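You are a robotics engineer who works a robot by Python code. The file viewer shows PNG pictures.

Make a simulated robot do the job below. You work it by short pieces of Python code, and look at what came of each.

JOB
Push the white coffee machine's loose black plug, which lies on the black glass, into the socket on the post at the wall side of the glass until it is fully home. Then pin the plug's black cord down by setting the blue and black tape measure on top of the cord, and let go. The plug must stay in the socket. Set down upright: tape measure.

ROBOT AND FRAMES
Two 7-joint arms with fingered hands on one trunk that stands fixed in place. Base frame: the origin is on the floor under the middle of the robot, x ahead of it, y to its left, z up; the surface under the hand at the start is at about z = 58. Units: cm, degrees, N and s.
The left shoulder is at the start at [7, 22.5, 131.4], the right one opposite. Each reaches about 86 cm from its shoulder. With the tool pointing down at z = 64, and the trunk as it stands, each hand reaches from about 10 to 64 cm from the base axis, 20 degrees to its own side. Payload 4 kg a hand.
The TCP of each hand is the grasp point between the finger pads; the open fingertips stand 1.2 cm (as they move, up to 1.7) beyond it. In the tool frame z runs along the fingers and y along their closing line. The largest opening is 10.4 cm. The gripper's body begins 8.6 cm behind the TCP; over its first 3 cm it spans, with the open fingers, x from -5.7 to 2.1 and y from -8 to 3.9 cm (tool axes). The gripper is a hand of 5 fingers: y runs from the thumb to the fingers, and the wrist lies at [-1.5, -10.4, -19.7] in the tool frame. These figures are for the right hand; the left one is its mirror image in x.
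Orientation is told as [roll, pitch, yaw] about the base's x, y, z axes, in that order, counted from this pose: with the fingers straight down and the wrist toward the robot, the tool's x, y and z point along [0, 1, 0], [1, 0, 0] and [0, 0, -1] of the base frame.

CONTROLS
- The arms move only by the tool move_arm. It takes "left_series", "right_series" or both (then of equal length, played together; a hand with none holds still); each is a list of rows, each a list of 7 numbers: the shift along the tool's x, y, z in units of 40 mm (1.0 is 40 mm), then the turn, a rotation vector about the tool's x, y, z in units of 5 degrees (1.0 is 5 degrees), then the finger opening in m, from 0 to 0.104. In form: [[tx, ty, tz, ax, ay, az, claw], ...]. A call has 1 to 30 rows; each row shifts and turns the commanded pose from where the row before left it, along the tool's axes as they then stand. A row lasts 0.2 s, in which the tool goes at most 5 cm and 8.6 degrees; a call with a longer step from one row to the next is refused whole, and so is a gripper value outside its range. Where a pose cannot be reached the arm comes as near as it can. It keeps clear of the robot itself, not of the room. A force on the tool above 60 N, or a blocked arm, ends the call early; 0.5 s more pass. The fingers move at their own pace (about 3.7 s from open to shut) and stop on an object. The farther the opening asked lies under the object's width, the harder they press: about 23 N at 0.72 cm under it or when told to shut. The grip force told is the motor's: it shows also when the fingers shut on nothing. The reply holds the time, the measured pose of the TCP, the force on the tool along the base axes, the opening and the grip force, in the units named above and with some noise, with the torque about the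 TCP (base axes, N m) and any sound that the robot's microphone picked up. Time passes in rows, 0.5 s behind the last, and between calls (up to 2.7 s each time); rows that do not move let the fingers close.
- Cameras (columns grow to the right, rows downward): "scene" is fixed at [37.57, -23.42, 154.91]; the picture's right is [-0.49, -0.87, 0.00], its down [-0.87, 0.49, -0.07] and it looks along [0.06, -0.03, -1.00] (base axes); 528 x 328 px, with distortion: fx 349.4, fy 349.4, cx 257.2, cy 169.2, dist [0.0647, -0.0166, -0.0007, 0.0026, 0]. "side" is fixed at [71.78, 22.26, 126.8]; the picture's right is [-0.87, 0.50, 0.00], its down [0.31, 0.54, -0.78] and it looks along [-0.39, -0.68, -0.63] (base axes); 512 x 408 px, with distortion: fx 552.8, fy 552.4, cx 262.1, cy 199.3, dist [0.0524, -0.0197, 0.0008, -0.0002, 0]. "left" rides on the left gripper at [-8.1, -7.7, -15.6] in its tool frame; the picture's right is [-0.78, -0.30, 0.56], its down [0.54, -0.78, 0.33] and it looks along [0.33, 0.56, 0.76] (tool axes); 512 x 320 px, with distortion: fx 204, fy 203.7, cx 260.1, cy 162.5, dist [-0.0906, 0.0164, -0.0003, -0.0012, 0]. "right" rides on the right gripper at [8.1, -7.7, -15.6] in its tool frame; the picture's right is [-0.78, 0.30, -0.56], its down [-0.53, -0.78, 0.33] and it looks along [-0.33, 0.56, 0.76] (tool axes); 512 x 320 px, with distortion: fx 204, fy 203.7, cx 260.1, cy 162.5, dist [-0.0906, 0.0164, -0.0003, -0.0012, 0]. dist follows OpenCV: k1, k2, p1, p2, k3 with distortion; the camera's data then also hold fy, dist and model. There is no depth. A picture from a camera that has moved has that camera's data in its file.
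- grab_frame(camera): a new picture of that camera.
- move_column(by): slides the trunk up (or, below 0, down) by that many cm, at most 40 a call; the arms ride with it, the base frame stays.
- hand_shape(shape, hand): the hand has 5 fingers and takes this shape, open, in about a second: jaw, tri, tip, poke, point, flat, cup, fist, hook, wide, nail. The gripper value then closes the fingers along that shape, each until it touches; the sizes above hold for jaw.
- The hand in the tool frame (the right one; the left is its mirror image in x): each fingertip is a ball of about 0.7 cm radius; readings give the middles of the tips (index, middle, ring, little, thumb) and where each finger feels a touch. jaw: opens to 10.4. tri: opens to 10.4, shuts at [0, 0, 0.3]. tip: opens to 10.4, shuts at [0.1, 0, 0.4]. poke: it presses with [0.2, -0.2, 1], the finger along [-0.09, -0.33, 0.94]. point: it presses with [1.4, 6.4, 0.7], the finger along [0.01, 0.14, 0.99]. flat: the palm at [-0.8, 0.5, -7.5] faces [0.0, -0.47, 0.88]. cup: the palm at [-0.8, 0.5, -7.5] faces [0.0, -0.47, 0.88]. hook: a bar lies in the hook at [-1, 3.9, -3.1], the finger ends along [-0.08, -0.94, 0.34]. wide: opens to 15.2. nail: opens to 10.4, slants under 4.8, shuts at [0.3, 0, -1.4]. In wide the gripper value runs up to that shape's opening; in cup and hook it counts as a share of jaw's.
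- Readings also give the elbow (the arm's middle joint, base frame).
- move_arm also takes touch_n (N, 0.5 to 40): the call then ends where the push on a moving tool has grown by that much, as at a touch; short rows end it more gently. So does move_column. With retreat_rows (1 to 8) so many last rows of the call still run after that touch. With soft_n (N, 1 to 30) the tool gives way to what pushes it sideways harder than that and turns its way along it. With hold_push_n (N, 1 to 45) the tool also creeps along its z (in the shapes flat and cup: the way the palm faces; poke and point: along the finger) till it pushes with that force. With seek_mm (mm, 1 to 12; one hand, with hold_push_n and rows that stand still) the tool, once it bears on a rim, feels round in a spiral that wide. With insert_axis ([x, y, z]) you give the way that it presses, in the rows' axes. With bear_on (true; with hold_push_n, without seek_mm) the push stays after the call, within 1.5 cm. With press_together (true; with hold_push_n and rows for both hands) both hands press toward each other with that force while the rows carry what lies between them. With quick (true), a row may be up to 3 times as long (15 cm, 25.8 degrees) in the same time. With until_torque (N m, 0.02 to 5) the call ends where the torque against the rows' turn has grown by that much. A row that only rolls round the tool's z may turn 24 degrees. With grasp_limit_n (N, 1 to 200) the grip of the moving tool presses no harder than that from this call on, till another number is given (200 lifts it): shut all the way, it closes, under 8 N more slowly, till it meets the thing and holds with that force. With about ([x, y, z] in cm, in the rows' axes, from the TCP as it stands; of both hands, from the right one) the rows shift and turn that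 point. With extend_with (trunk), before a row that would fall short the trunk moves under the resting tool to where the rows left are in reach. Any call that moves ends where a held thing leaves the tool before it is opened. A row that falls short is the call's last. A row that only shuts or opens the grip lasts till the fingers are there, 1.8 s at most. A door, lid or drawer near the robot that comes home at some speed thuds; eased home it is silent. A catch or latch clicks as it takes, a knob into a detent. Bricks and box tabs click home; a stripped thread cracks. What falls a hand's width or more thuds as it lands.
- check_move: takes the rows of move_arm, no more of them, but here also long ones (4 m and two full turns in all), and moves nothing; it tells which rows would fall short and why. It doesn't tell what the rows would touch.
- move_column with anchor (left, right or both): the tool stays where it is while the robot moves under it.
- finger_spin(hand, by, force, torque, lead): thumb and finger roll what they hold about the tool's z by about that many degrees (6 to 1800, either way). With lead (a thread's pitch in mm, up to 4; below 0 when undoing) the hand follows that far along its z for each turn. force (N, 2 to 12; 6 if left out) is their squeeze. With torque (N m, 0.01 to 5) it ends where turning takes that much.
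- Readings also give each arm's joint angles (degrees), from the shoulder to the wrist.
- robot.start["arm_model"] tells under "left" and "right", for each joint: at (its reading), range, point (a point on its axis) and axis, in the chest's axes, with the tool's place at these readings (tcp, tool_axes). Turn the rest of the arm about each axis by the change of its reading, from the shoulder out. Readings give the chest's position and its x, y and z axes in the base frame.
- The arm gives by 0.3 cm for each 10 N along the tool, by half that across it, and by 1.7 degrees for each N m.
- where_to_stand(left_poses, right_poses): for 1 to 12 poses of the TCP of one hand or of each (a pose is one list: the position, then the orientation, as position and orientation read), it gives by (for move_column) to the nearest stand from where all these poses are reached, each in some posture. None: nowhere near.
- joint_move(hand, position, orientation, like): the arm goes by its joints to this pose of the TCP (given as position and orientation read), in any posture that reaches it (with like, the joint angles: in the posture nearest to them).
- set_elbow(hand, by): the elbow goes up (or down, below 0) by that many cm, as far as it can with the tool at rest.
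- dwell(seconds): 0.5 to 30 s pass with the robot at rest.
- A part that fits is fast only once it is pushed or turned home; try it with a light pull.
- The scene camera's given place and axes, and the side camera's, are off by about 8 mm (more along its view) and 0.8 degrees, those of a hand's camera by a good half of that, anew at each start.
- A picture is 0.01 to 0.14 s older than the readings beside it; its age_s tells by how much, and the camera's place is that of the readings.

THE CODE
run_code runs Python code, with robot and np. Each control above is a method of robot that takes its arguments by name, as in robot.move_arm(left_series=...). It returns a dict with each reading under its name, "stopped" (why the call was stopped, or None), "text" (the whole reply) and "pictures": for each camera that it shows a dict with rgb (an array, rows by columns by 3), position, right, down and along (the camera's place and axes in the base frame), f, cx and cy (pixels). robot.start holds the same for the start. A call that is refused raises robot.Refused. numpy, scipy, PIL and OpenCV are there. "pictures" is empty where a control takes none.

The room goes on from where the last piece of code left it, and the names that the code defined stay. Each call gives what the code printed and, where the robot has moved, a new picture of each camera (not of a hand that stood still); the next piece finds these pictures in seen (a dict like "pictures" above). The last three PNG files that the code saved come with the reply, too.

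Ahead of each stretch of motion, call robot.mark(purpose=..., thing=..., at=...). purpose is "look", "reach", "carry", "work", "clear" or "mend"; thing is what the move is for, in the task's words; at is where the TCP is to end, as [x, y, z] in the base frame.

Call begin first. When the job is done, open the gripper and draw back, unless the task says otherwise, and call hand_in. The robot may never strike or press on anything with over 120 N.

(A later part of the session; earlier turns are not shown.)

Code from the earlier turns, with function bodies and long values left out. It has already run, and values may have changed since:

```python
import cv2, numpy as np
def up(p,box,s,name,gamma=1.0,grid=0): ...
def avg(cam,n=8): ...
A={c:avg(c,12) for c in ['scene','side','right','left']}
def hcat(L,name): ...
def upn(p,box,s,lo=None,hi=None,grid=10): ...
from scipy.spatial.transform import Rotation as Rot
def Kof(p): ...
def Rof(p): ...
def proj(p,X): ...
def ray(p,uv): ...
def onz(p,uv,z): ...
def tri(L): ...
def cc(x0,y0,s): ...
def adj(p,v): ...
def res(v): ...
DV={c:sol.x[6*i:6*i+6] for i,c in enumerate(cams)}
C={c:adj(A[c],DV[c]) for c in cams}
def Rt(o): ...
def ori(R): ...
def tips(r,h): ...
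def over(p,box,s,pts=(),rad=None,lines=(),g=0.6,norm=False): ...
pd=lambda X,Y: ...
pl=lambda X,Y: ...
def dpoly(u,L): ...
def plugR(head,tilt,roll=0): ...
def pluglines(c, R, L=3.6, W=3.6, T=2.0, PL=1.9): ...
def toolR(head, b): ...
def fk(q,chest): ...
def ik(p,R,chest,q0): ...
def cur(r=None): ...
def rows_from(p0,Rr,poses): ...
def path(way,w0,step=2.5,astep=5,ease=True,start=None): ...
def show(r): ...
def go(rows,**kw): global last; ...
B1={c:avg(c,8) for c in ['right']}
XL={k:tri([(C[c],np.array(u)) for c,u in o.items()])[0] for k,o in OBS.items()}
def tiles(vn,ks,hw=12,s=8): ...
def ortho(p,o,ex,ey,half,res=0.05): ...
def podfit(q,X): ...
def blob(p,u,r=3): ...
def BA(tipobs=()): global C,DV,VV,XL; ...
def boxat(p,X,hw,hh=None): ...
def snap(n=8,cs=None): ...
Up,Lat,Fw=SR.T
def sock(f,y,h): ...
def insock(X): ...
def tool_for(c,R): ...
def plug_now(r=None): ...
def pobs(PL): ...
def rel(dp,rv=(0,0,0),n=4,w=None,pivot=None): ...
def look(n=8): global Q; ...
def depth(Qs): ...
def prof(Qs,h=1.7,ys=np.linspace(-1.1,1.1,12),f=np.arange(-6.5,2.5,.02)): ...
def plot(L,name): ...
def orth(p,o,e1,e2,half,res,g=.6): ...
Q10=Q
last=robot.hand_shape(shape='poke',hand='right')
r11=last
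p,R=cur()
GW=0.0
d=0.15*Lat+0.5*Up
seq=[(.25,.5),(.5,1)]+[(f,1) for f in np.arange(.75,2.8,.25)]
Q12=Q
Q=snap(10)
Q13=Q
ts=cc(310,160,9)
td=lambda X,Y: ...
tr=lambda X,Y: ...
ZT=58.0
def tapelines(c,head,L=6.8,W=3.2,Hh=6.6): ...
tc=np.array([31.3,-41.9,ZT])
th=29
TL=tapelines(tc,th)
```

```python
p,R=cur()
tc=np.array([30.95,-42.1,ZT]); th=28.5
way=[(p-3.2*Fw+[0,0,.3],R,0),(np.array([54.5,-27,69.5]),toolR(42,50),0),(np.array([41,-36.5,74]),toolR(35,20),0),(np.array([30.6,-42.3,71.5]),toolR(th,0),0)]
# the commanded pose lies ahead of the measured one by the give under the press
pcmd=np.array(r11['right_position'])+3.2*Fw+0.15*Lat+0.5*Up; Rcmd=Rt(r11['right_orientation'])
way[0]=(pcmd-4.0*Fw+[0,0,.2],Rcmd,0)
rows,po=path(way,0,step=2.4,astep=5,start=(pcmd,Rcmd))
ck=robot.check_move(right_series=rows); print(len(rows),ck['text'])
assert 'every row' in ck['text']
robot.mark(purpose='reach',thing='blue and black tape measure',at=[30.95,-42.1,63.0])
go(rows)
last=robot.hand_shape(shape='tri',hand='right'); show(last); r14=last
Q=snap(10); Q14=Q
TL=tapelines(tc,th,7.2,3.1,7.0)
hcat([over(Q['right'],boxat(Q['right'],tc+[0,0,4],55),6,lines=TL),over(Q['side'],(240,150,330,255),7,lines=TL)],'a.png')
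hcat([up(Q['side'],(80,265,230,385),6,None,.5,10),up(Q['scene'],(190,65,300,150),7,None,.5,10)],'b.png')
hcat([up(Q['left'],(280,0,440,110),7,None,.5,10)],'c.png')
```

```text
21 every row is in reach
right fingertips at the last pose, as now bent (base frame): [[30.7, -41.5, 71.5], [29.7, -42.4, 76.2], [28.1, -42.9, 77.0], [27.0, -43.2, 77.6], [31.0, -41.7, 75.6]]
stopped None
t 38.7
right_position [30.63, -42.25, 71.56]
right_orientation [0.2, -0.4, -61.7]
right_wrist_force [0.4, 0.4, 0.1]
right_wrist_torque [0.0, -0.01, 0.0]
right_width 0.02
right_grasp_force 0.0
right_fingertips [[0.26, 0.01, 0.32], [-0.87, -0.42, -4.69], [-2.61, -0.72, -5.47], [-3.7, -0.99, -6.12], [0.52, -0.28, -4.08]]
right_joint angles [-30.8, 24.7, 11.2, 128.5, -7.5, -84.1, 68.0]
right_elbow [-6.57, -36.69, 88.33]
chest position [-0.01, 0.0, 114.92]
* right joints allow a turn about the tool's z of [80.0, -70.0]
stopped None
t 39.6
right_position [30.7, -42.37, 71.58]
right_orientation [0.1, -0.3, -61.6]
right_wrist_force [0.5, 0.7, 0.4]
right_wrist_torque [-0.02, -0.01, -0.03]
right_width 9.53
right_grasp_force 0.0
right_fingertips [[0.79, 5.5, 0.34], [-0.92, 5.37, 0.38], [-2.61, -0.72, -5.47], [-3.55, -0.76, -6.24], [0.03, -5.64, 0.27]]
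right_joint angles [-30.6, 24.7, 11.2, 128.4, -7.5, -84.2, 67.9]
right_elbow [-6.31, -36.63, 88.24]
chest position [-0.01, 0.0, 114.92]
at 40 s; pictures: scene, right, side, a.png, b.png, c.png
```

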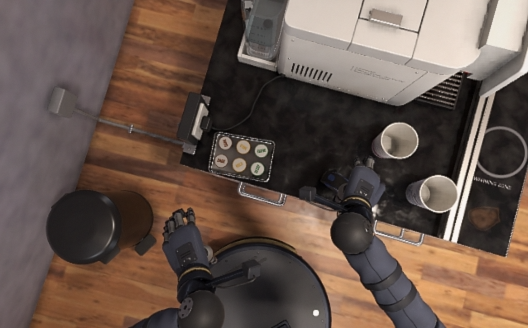

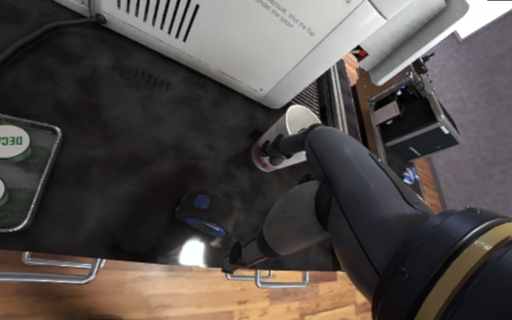

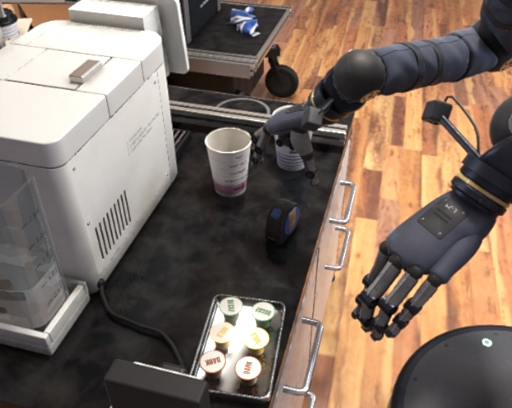

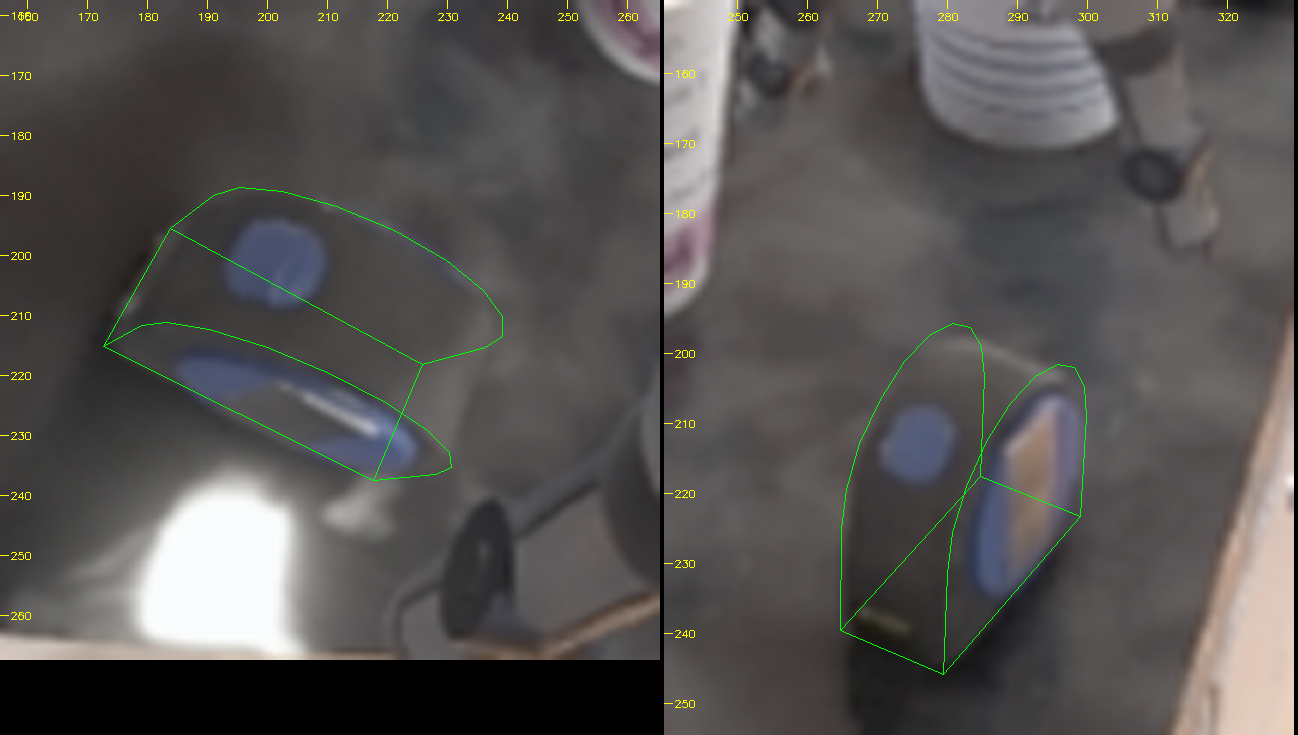

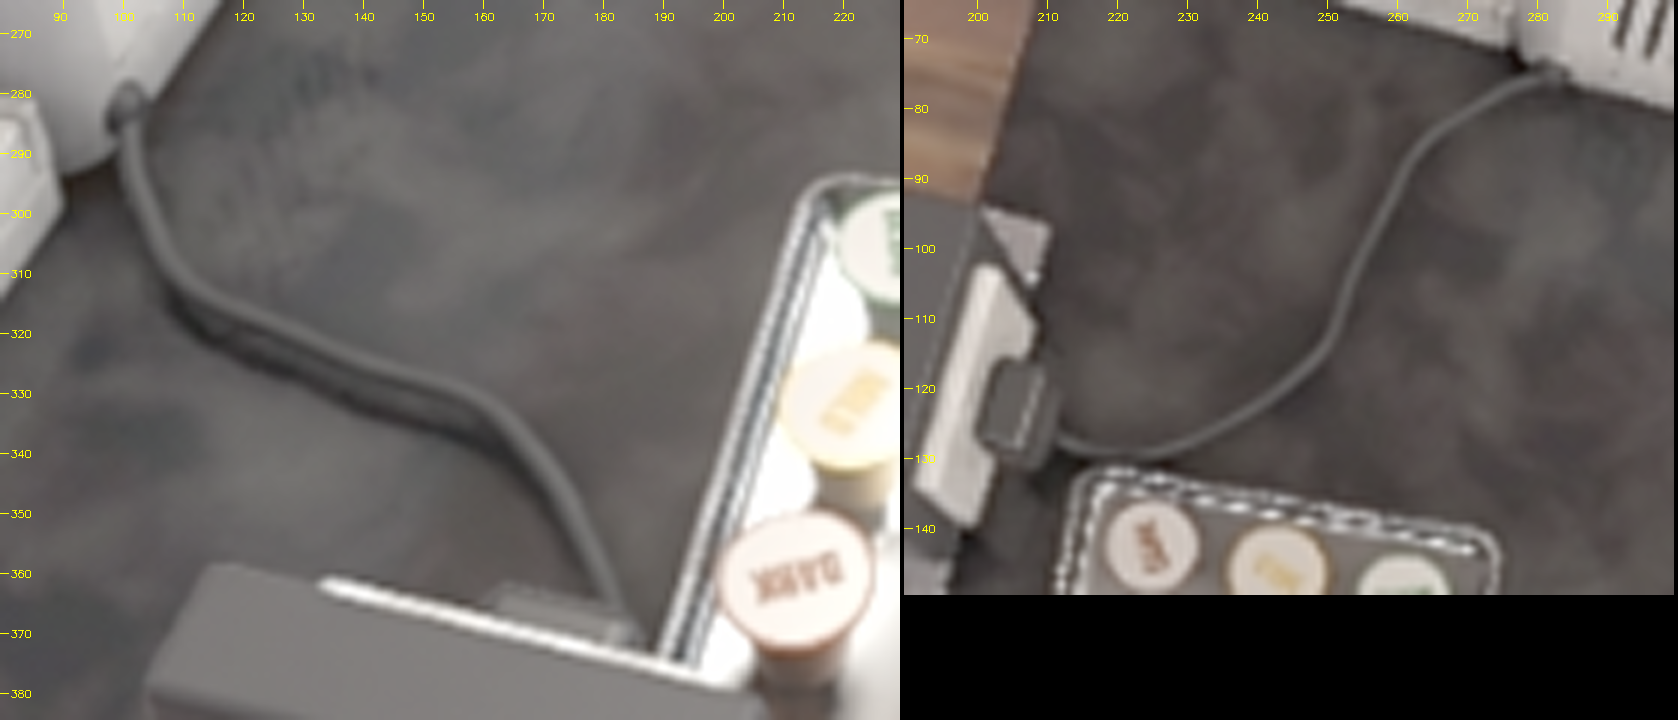

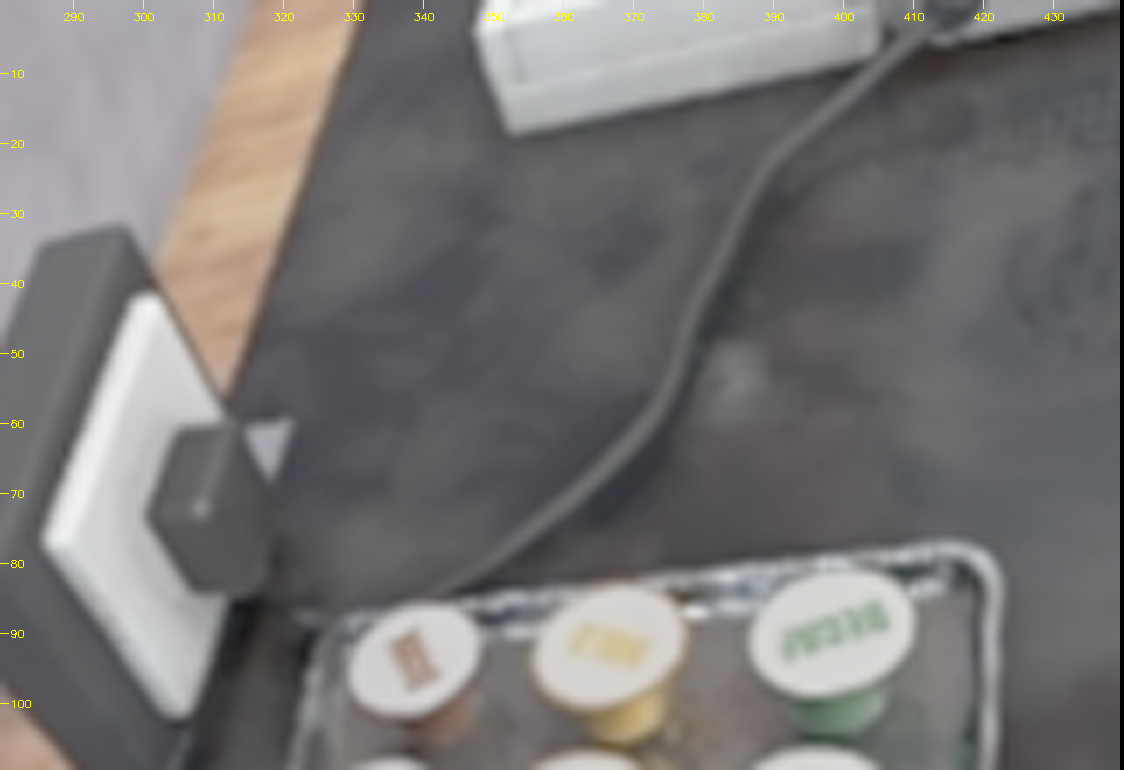

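```python
Q=snap(20,['right','side','scene','left']); Q14=Q
hcat([upn(Q['right'],(160,175,250,250),8,lo=5,hi=60),upn(Q['side'],(255,190,310,255),10,lo=10,hi=75)],'a.png')
hcat([upn(adj(B1['side'],DV['side']),(255,190,310,255),10,lo=10,hi=80),upn(A['right'],(88,210,140,275),10,lo=10,hi=90),upn(Q13['scene'],(310,160,360,205),10,lo=10,hi=90)],'b.png')
s_=lambda X,Y:cc(190,65,7)(X-904,Y); d_=cc(80,265,6); l_=cc(280,0,7)
cs=[s_(*p) for p in [(1065,440),(1120,452),(1180,446),(1240,418),(1290,385),(1322,352),(1340,312),(1356,272),(1376,230),(1396,190),(1415,158),(1445,127),(1490,98),(1530,80)]]
cd=[d_(*p) for p in [(622,620),(595,550),(565,485),(525,435),(490,405),(450,388),(400,378),(350,360),(300,338),(250,320),(200,298),(170,268),(145,210),(131,160),(128,120)]]
cl=[l_(*p) for p in [(430,598),(490,560),(550,515),(610,462),(655,410),(678,360),(700,300),(730,235),(755,185),(785,145),(850,90),(915,35)]]
cord=[]
for u in cs:
    zs=np.arange(57.5,62,.02); Xs=[onz(Q['scene'],u,z) for z in zs]
    e=[dpoly(proj(Q['left'],X)[0],cl)**2+dpoly(proj(Q['side'],X)[0],cd)**2 for X in Xs]
    cord.append(Xs[int(np.argmin(e))]); print(cord[-1],insock(cord[-1]),round(min(e),2))
cord=np.array(cord)
f,v=prof(Q['scene']); k=(f>-2.5)&(f<-1.3); print(f[k][np.argmax(v[k])])
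print('tank base',insock(onz(Q['left'],l_(512,133),ZT)),insock(onz(Q['left'],l_(880,55),ZT)), insock(XL['sl']))
```

```text
[ 59.98 -20.25  61.98] [-2.78 -0.27 -2.06] 569.25
[ 58.83 -21.86  60.7 ] [-4.74  0.05 -3.34] 104.59
[ 58.34 -24.04  58.6 ] [-6.62  1.25 -5.44] 0.0
[ 58.13 -26.67  58.76] [-8.64  2.96 -5.28] 0.1
[ 58.28 -29.05  58.92] [-10.2    4.75  -5.12] 0.2
[ 58.8  -30.79  59.02] [-11.07   6.35  -5.02] 0.1
[ 59.86 -32.2   59.02] [-11.32   8.09  -5.02] 0.01
[ 60.99 -33.55  58.9 ] [-11.47   9.84  -5.14] 0.0
[ 62.07 -35.06  58.94] [-11.77  11.68  -5.1 ] 0.02
[ 63.12 -36.55  58.84] [-12.09  13.47  -5.2 ] 0.09
[ 63.9  -37.85  58.78] [-12.46  14.94  -5.26] 0.59
[ 64.35 -39.47  58.98] [-13.28  16.41  -5.06] 0.59
[ 64.41 -41.54  59.3 ] [-14.71  17.91  -4.74] 0.0
[ 64.16 -43.2   59.64] [-16.05  18.92  -4.4 ] 0.19
-1.9200000000000976
tank base [-3.77 20.54 -6.04] [-14.86  20.56  -6.04] [-17.66  19.51   8.  ]
at 40 s; pictures: a.png, b.png
```

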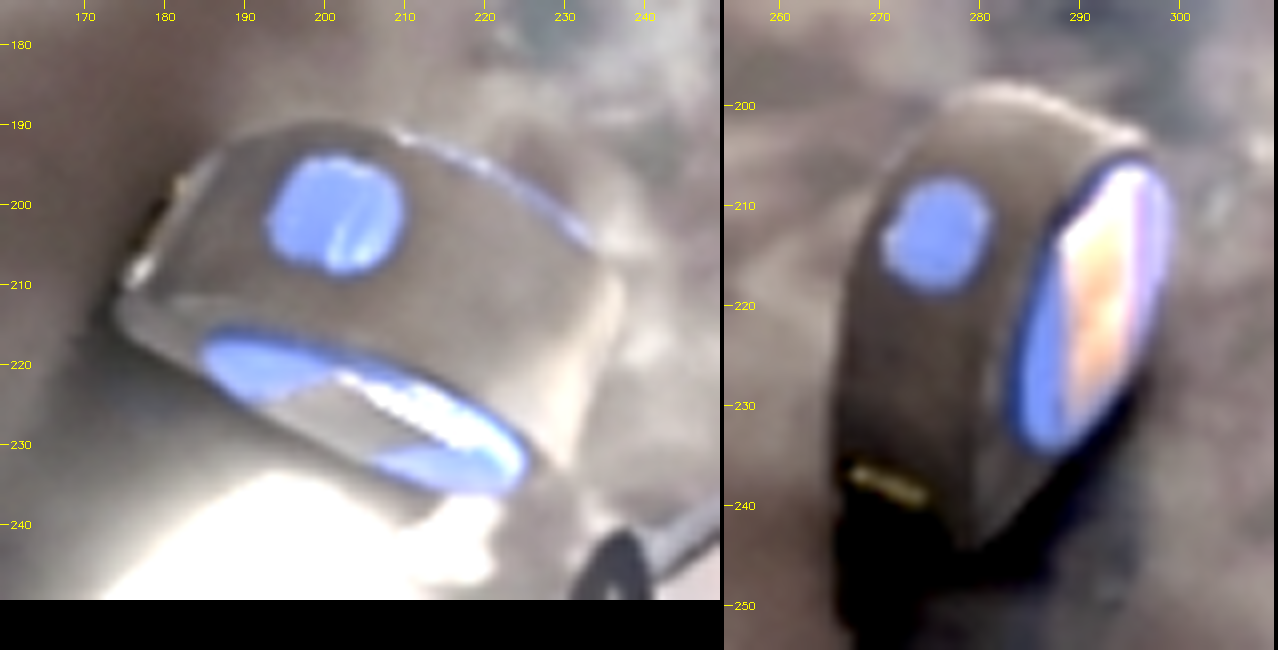

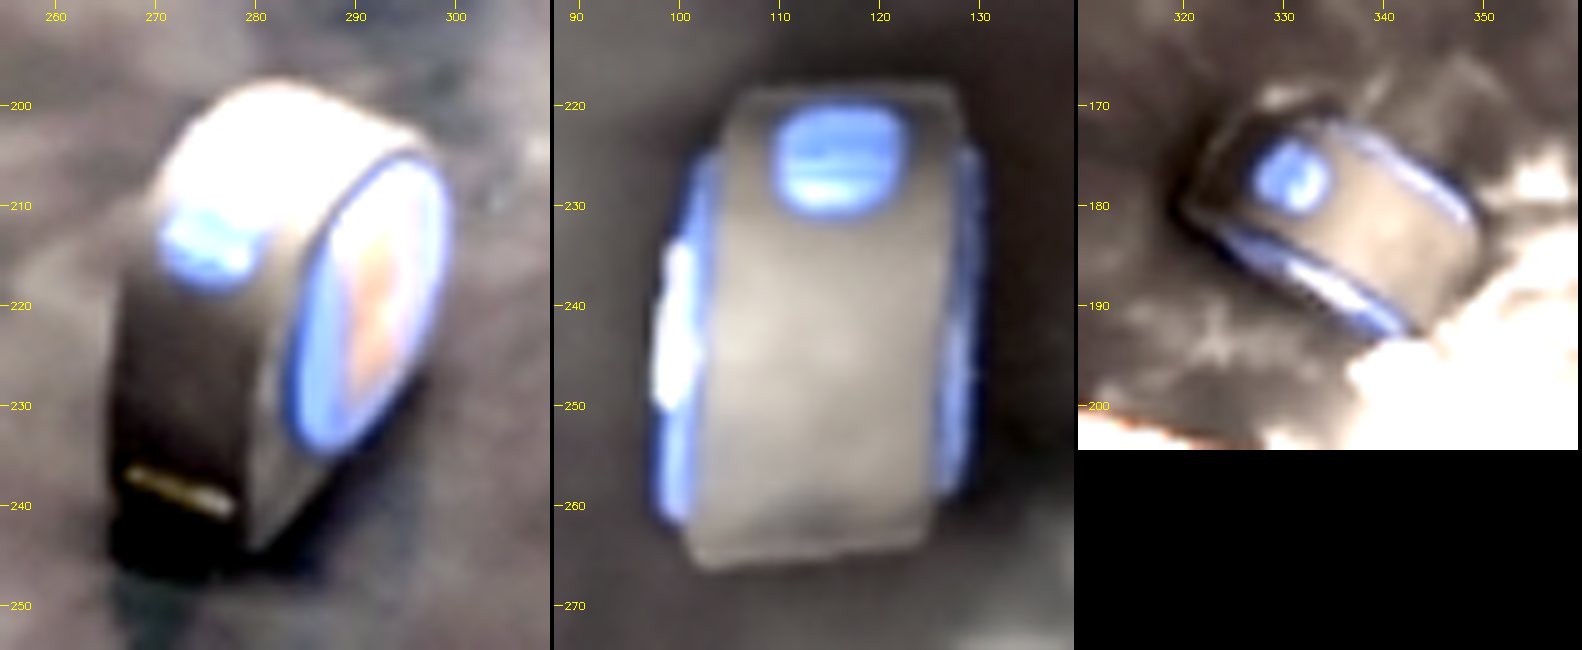

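```python
tc=np.array([31.08,-42.03,ZT]); th=28.5; Rg=toolR(th,0)
pg=tc+[0,0,4.7]-0.1*Rg[:,1]
robot.mark(purpose='reach',thing='blue and black tape measure',at=pg.tolist())
rows,po=path([(pg+[0,0,5],Rg,7.0),(pg,Rg,6.0)],8.0,step=1.3)
go(rows,touch_n=6)
assert last['stopped'] is None
print((tips(last,'right')-tc)@Rg)
GW=2.2
go([[0,0,0,0,0,0,GW/100]]*3); r15=last
Q=snap(8); Q15=Q
TL=tapelines(tc,th,6.9,3.1,6.7)
hcat([over(Q['right'],boxat(Q['right'],tc+[0,0,4],55),6,lines=TL),over(Q['side'],(240,150,330,255),7,lines=TL)],'a.png')
```

```text
stopped None
t 43.8
right_position [31.02, -41.92, 62.65]
right_orientation [0.1, 0.0, -61.6]
right_wrist_force [-0.1, -0.4, 0.5]
right_wrist_torque [0.02, -0.02, -0.02]
right_width 6.03
right_grasp_force 0.1
right_fingertips [[0.89, 3.61, 0.39], [-0.89, 3.64, 0.43], [-2.61, -0.72, -5.47], [-3.61, -0.81, -6.13], [0.03, -3.83, 0.28]]
right_joint angles [-28.6, 21.9, 4.8, 113.2, -13.9, -71.5, 73.6]
right_elbow [-5.88, -35.11, 87.31]
chest position [0.04, -0.11, 114.85]
* right joints allow a turn about the tool's z of [220.0, -90.0]
[[  0.88   3.49  -4.26]
 [ -0.9    3.51  -4.22]
 [ -2.62  -0.85 -10.12]
 [ -3.62  -0.94 -10.77]
 [  0.04  -3.96  -4.37]]
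stopped None
t 45.7
right_position [30.97, -41.92, 62.62]
right_orientation [0.0, -0.1, -61.7]
right_wrist_force [-0.6, -0.3, 0.2]
right_wrist_torque [0.0, -0.04, 0.03]
right_width 2.56
right_grasp_force 12.4
right_fingertips [[0.91, 2.01, 0.36], [-0.93, 2.04, 0.39], [-2.34, -0.68, -6.39], [-3.6, -0.75, -6.94], [-0.03, -2.3, 0.26]]
right_joint angles [-28.7, 21.8, 4.8, 113.2, -14.0, -71.4, 73.6]
right_elbow [-5.92, -34.92, 87.13]
chest position [0.04, -0.11, 114.85]
* left_mean force [0.13, 0.12, -0.13]
* right_mean force [-0.08, 0.12, 0.03]
* right_touch [[0.94, 1.51, 0.4], [-0.91, 1.52, 0.4], None, None, [-0.01, -1.65, 0.34]]
* right joints allow a turn about the tool's z of [220.0, -90.0]
at 46 s; pictures: scene, right, side, a.png
```

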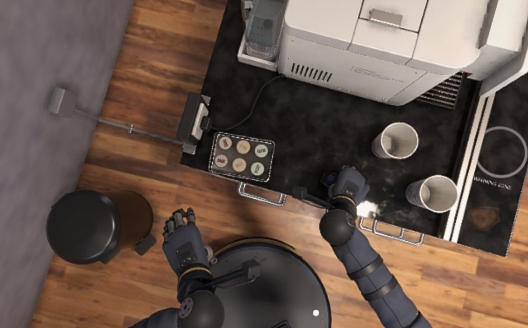

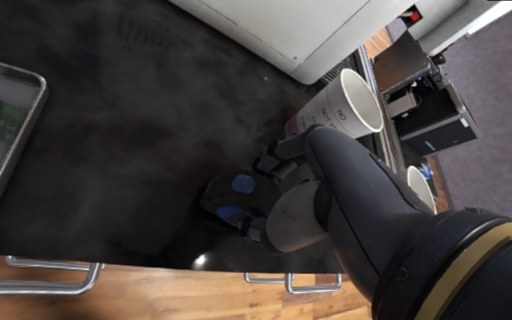

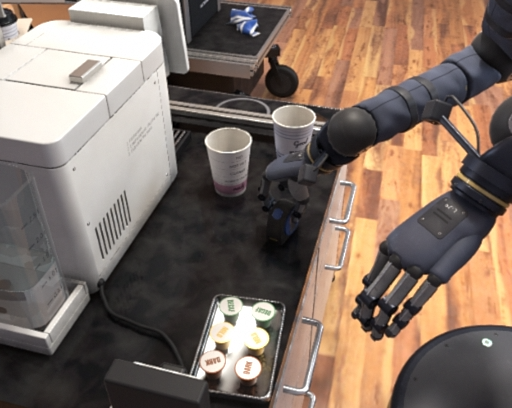

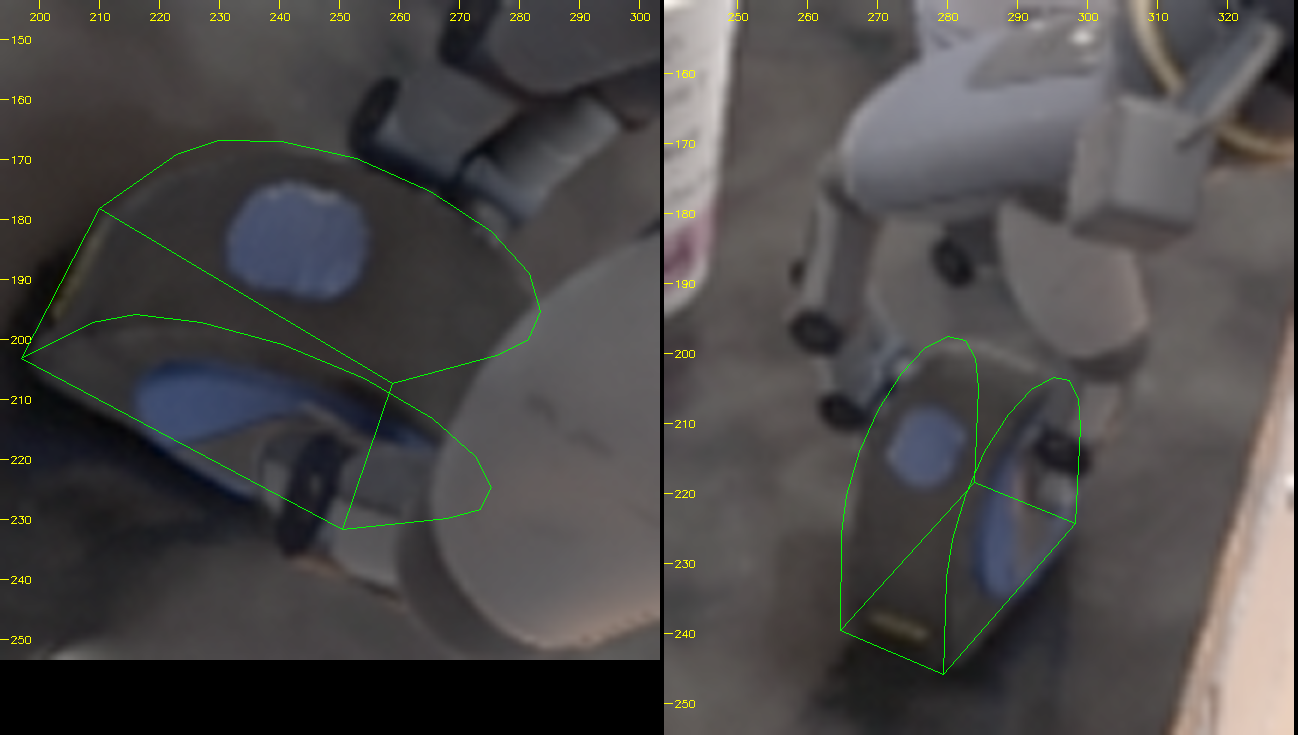

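```python
p,R=cur(); GW=1.8
t_t=np.array([0.1,-0.05,p[2]-ZT])   # base centre of the tape in the tool frame
cp=np.array([60.8,-33.32,ZT]); ph=37; ax_=np.array([np.cos(np.radians(ph)),np.sin(np.radians(ph)),0])
Rp=toolR(ph,6); base=cp-1.1*ax_+[0,0,0.45]; pp=base-Rp@t_t; print(pp)
robot.mark(purpose='carry',thing='blue and black tape measure onto the cord',at=pp.tolist())
rows,po=path([(p+[0.4,0,3.5],R,GW),(np.array([43,-39.8,69]),toolR(32,3),GW),(pp+[-3,-1.3,4.8],toolR(36,5.5),GW),(pp+[0,0,2.0],Rp,GW)],GW,step=2.0)
rows=[[0,0,0,0,0,0,GW/100]]+rows+[[0,0,0,0,0,0,GW/100]]*2
ck=robot.check_move(right_series=rows); print(len(rows),ck['text']); assert 'every row' in ck['text']
go(rows); r16=last
def tapenow():
    p,R=cur(); b=p+R@t_t; D=R@toolR(0,0).T
    return b,[(b+D@a,b+D@c) for a,c in tapelines(np.zeros(3),0,6.9,3.1,6.7)]
def tlook():
    global Q
    Q=snap(10); b,TL=tapenow(); print('base',b,(b-cp)@ax_)
    CL=list(zip(cord[2:-1],cord[3:]))
    hcat([upn(Q['right'],(170,130,300,280),5,lo=5,hi=110),over(Q['right'],(170,130,300,280),5,lines=TL+CL)],'a.png')
    hcat([upn(Q['side'],(90,260,190,365),7,lo=5,hi=110),over(Q['side'],(90,260,190,365),7,lines=TL+CL)],'b.png')
    hcat([upn(Q['left'],(340,0,430,85),8,lo=5,hi=110),upn(Q['scene'],(220,65,295,135),9,lo=5,hi=110)],'c.png')
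tlook()
```

```text
[ 59.49 -34.37  63.03]
24 every row is in reach
right fingertips at the last pose, as now bent (base frame): [[61.4, -35.2, 64.7], [60.0, -36.3, 64.5], [56.6, -35.5, 71.1], [55.6, -36.2, 71.5], [58.2, -32.4, 64.7]]
stopped None
t 50.6
right_position [59.45, -34.07, 65.05]
right_orientation [6.0, 0.3, -52.5]
right_wrist_force [0.0, 0.1, -2.4]
right_wrist_torque [0.02, -0.02, 0.01]
right_width 2.32
right_grasp_force 17.2
right_fingertips [[0.95, 1.96, 0.42], [-0.79, 1.99, 0.35], [-2.44, -0.55, -6.49], [-3.7, -0.53, -6.98], [-0.03, -2.3, 0.26]]
right_joint angles [19.2, 15.4, -11.0, 75.1, -12.0, -69.1, 66.1]
right_elbow [19.22, -30.87, 85.33]
chest position [0.06, -0.12, 114.88]
* left_mean force [-0.24, -0.09, 0.44]
* right_mean force [-0.07, -0.07, -2.5]
* right_touch [[0.77, 1.44, 0.39], [-0.74, 1.46, 0.46], None, None, [0.04, -1.62, 0.31]]
* right joints allow a turn about the tool's z of [80.0, -130.0]
base [ 59.87 -33.66  60.47] -0.9478134741051292
at 51 s; pictures: scene, right, side, a.png, b.png, c.png
```

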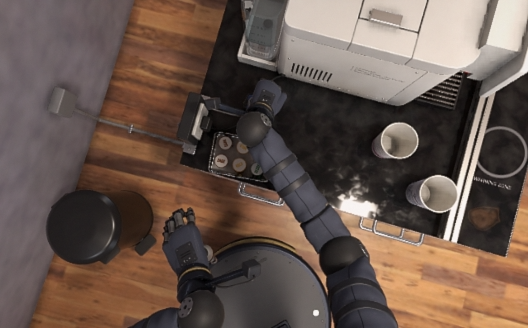

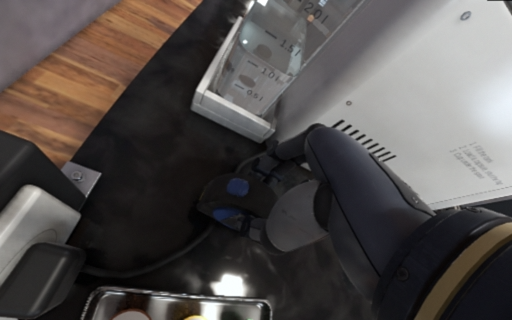

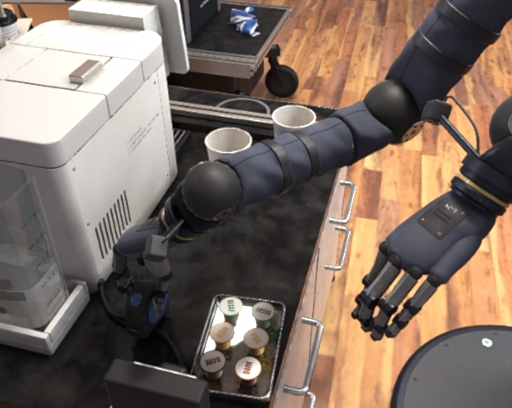

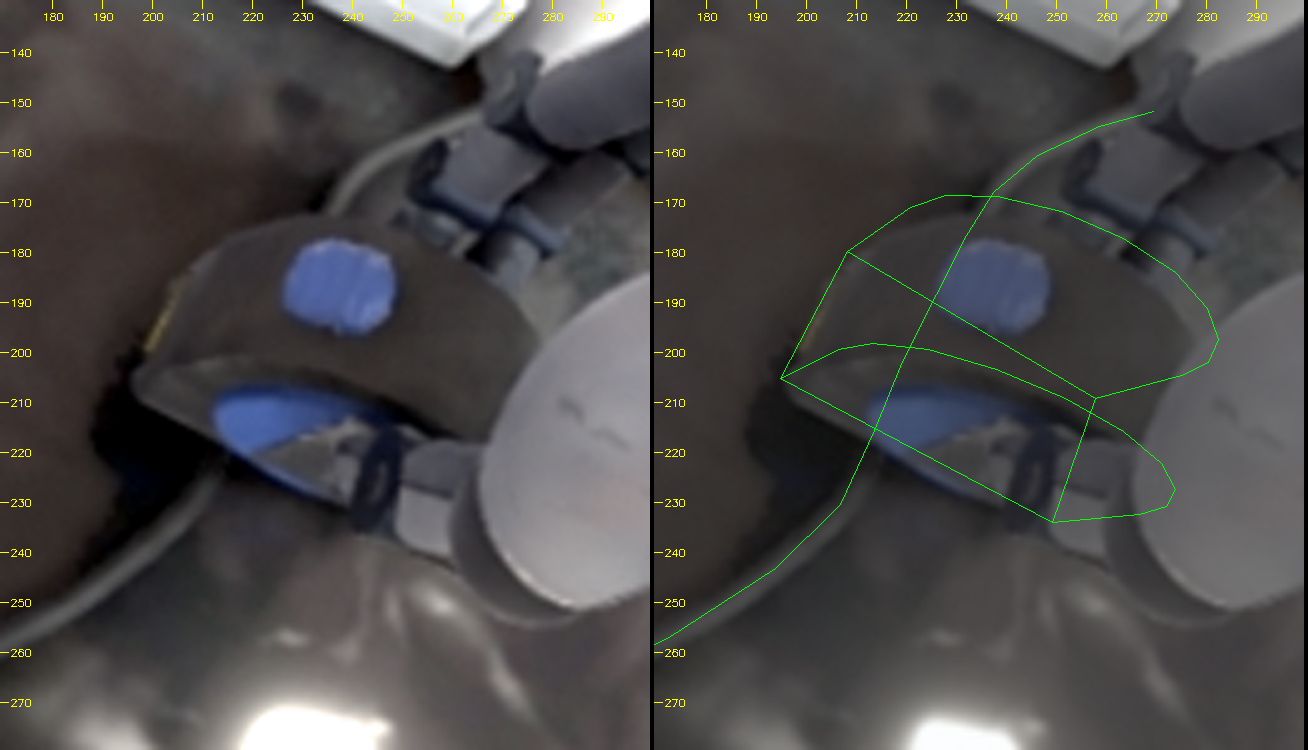

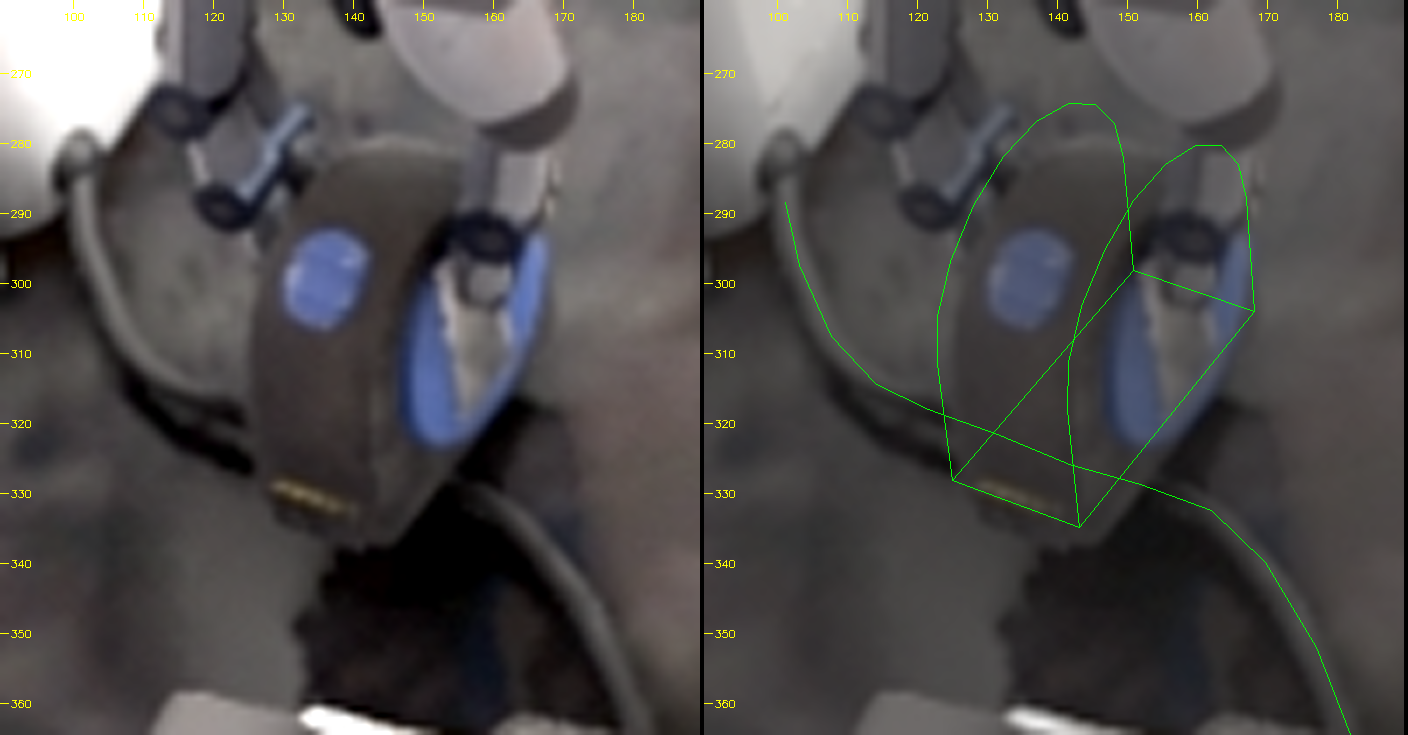

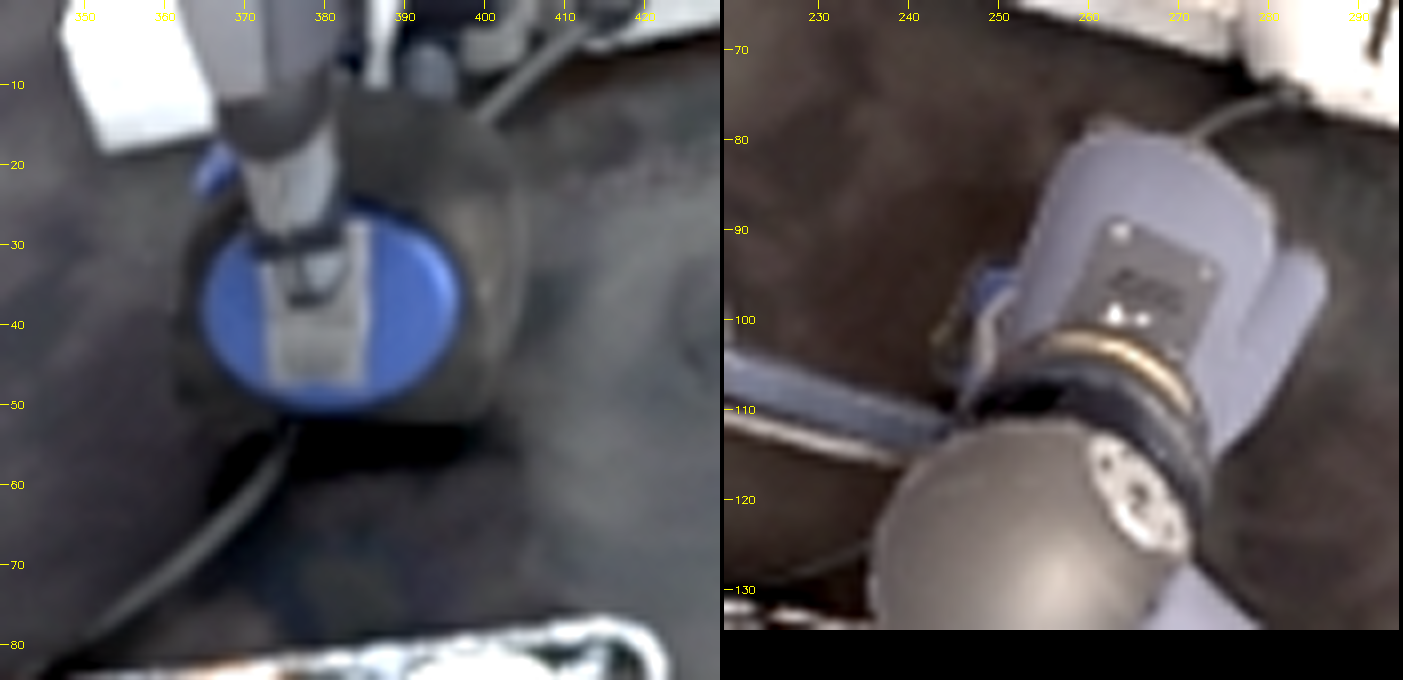

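```python
ay_=np.array([ax_[1],-ax_[0],0]); M=np.array([ax_,ay_,[0,0,1]])
loc=lambda X:M@(X-cp)
bt=tri([(Q['right'],np.array((237.3,187))),(Q['side'],np.array((135.8,299.3))),(Q['left'],np.array((366,21)))]); print('button',loc(bt[0]),bt[1])
fc=tri([(Q['right'],np.array((196.0,207))),(Q['side'],np.array((144,337.8))),(Q['left'],np.array((361,51.5)))]); print('front corner',loc(fc[0]),fc[1])
def onpl(p,uv,X,n):
    d=ray(p,uv); return p['position']+d*((X-p['position'])@n)/(d@n)
for nm,u,o in [('rear corner',(401.5,52.5),0),('front corner',(361,51.8),0),('disc',(380.7,37.5),-.3),('clip top',(379,27.3),-.5),('clip bottom',(379.2,47.8),-.5)]: print(nm,loc(onpl(Q['left'],u,fc[0]+o*ay_,ay_)))
b0=(XL['tb']-tc); print('button at rest',b0@toolR(th,0)[:,0],b0[2])
print([loc(c) for c in cord[5:10]], loc(cur()[0]))
```

```text
button [ 0.77 -0.47  8.01] [array([-4.2,  0.7]), array([0.8, 0.4]), array([ 1.8, -2.3])]
front corner [ 2.38 -1.9   1.93] [array([-2.4,  0.5]), array([0.4, 0.4]), array([ 1.3, -1.2])]
rear corner [-4.91 -1.9   1.25]
front corner [ 2.71 -1.9   1.51]
disc [-1.68 -2.2   5.26]
clip top [-1.73 -2.4   7.67]
clip bottom [-1.23 -2.4   3.01]
button at rest 2.234483671192779 6.367221967128174
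[array([-0.08, -3.22,  1.02]), array([-0.07, -1.46,  1.02]), array([0.01, 0.29, 0.9 ]), array([-0.03,  2.15,  0.94]), array([-0.09,  3.97,  0.84])] [-1.53 -0.21  7.05]
at 51 s; pictures: none, as the robot has not moved
```

```python
p,R=cur(); pv=cp-1.1*ax_+[0,0,2.0]; poses=[]
for dz,a in [(.3,1.3),(.6,2.6),(.9,3.8),(1.15,4),(1.35,4),(1.5,4),(1.65,4),(1.8,4),(1.95,4),(2.1,4),(2.25,4),(2.4,4)]:
    D=Rot.from_rotvec(np.radians(a)*ay_).as_matrix(); poses.append((pv+D@(p-pv)-[0,0,dz],D@R,GW))
print(ori(poses[-1][1]))
robot.mark(purpose='carry',thing='blue and black tape measure onto the cord',at=poses[7][0].tolist())
go(rows_from(p,R,poses),touch_n=3.5); r17=last
tlook()
```

```text
[ 10.     0.26 -52.48]
stopped stopped in row 6 (right hand): the force on the tool changed by as much as was asked; the commanded pose now lies on the row's line, as far along as the tool got
t 52.4
right_position [59.3, -34.32, 63.93]
right_orientation [9.8, 0.2, -52.4]
right_wrist_force [0.1, 0.5, -0.7]
right_wrist_torque [0.0, 0.0, 0.02]
right_width 2.37
right_grasp_force 17.4
right_fingertips [[0.95, 1.96, 0.42], [-0.86, 1.86, 0.4], [-2.44, -0.55, -6.49], [-3.7, -0.53, -6.98], [-0.03, -2.3, 0.26]]
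right_joint angles [16.9, 15.8, -9.6, 75.2, -10.9, -64.0, 67.6]
right_elbow [18.18, -31.32, 84.89]
chest position [0.04, -0.09, 114.87]
* right_touch [[0.94, 1.42, 0.36], [-0.76, 1.49, 0.42], None, None, [-0.03, -1.75, 0.28]]
* right joints allow a turn about the tool's z of [80.0, -70.0]
* stopped in row 6 (right hand) the force on the tool changed by as much as was asked; the commanded pose now lies on the row's line, as far along as the tool got
base [ 59.96 -33.73  59.39] -0.9155975083803628
at 52 s; pictures: scene, right, side, a.png, b.png, c.png
```

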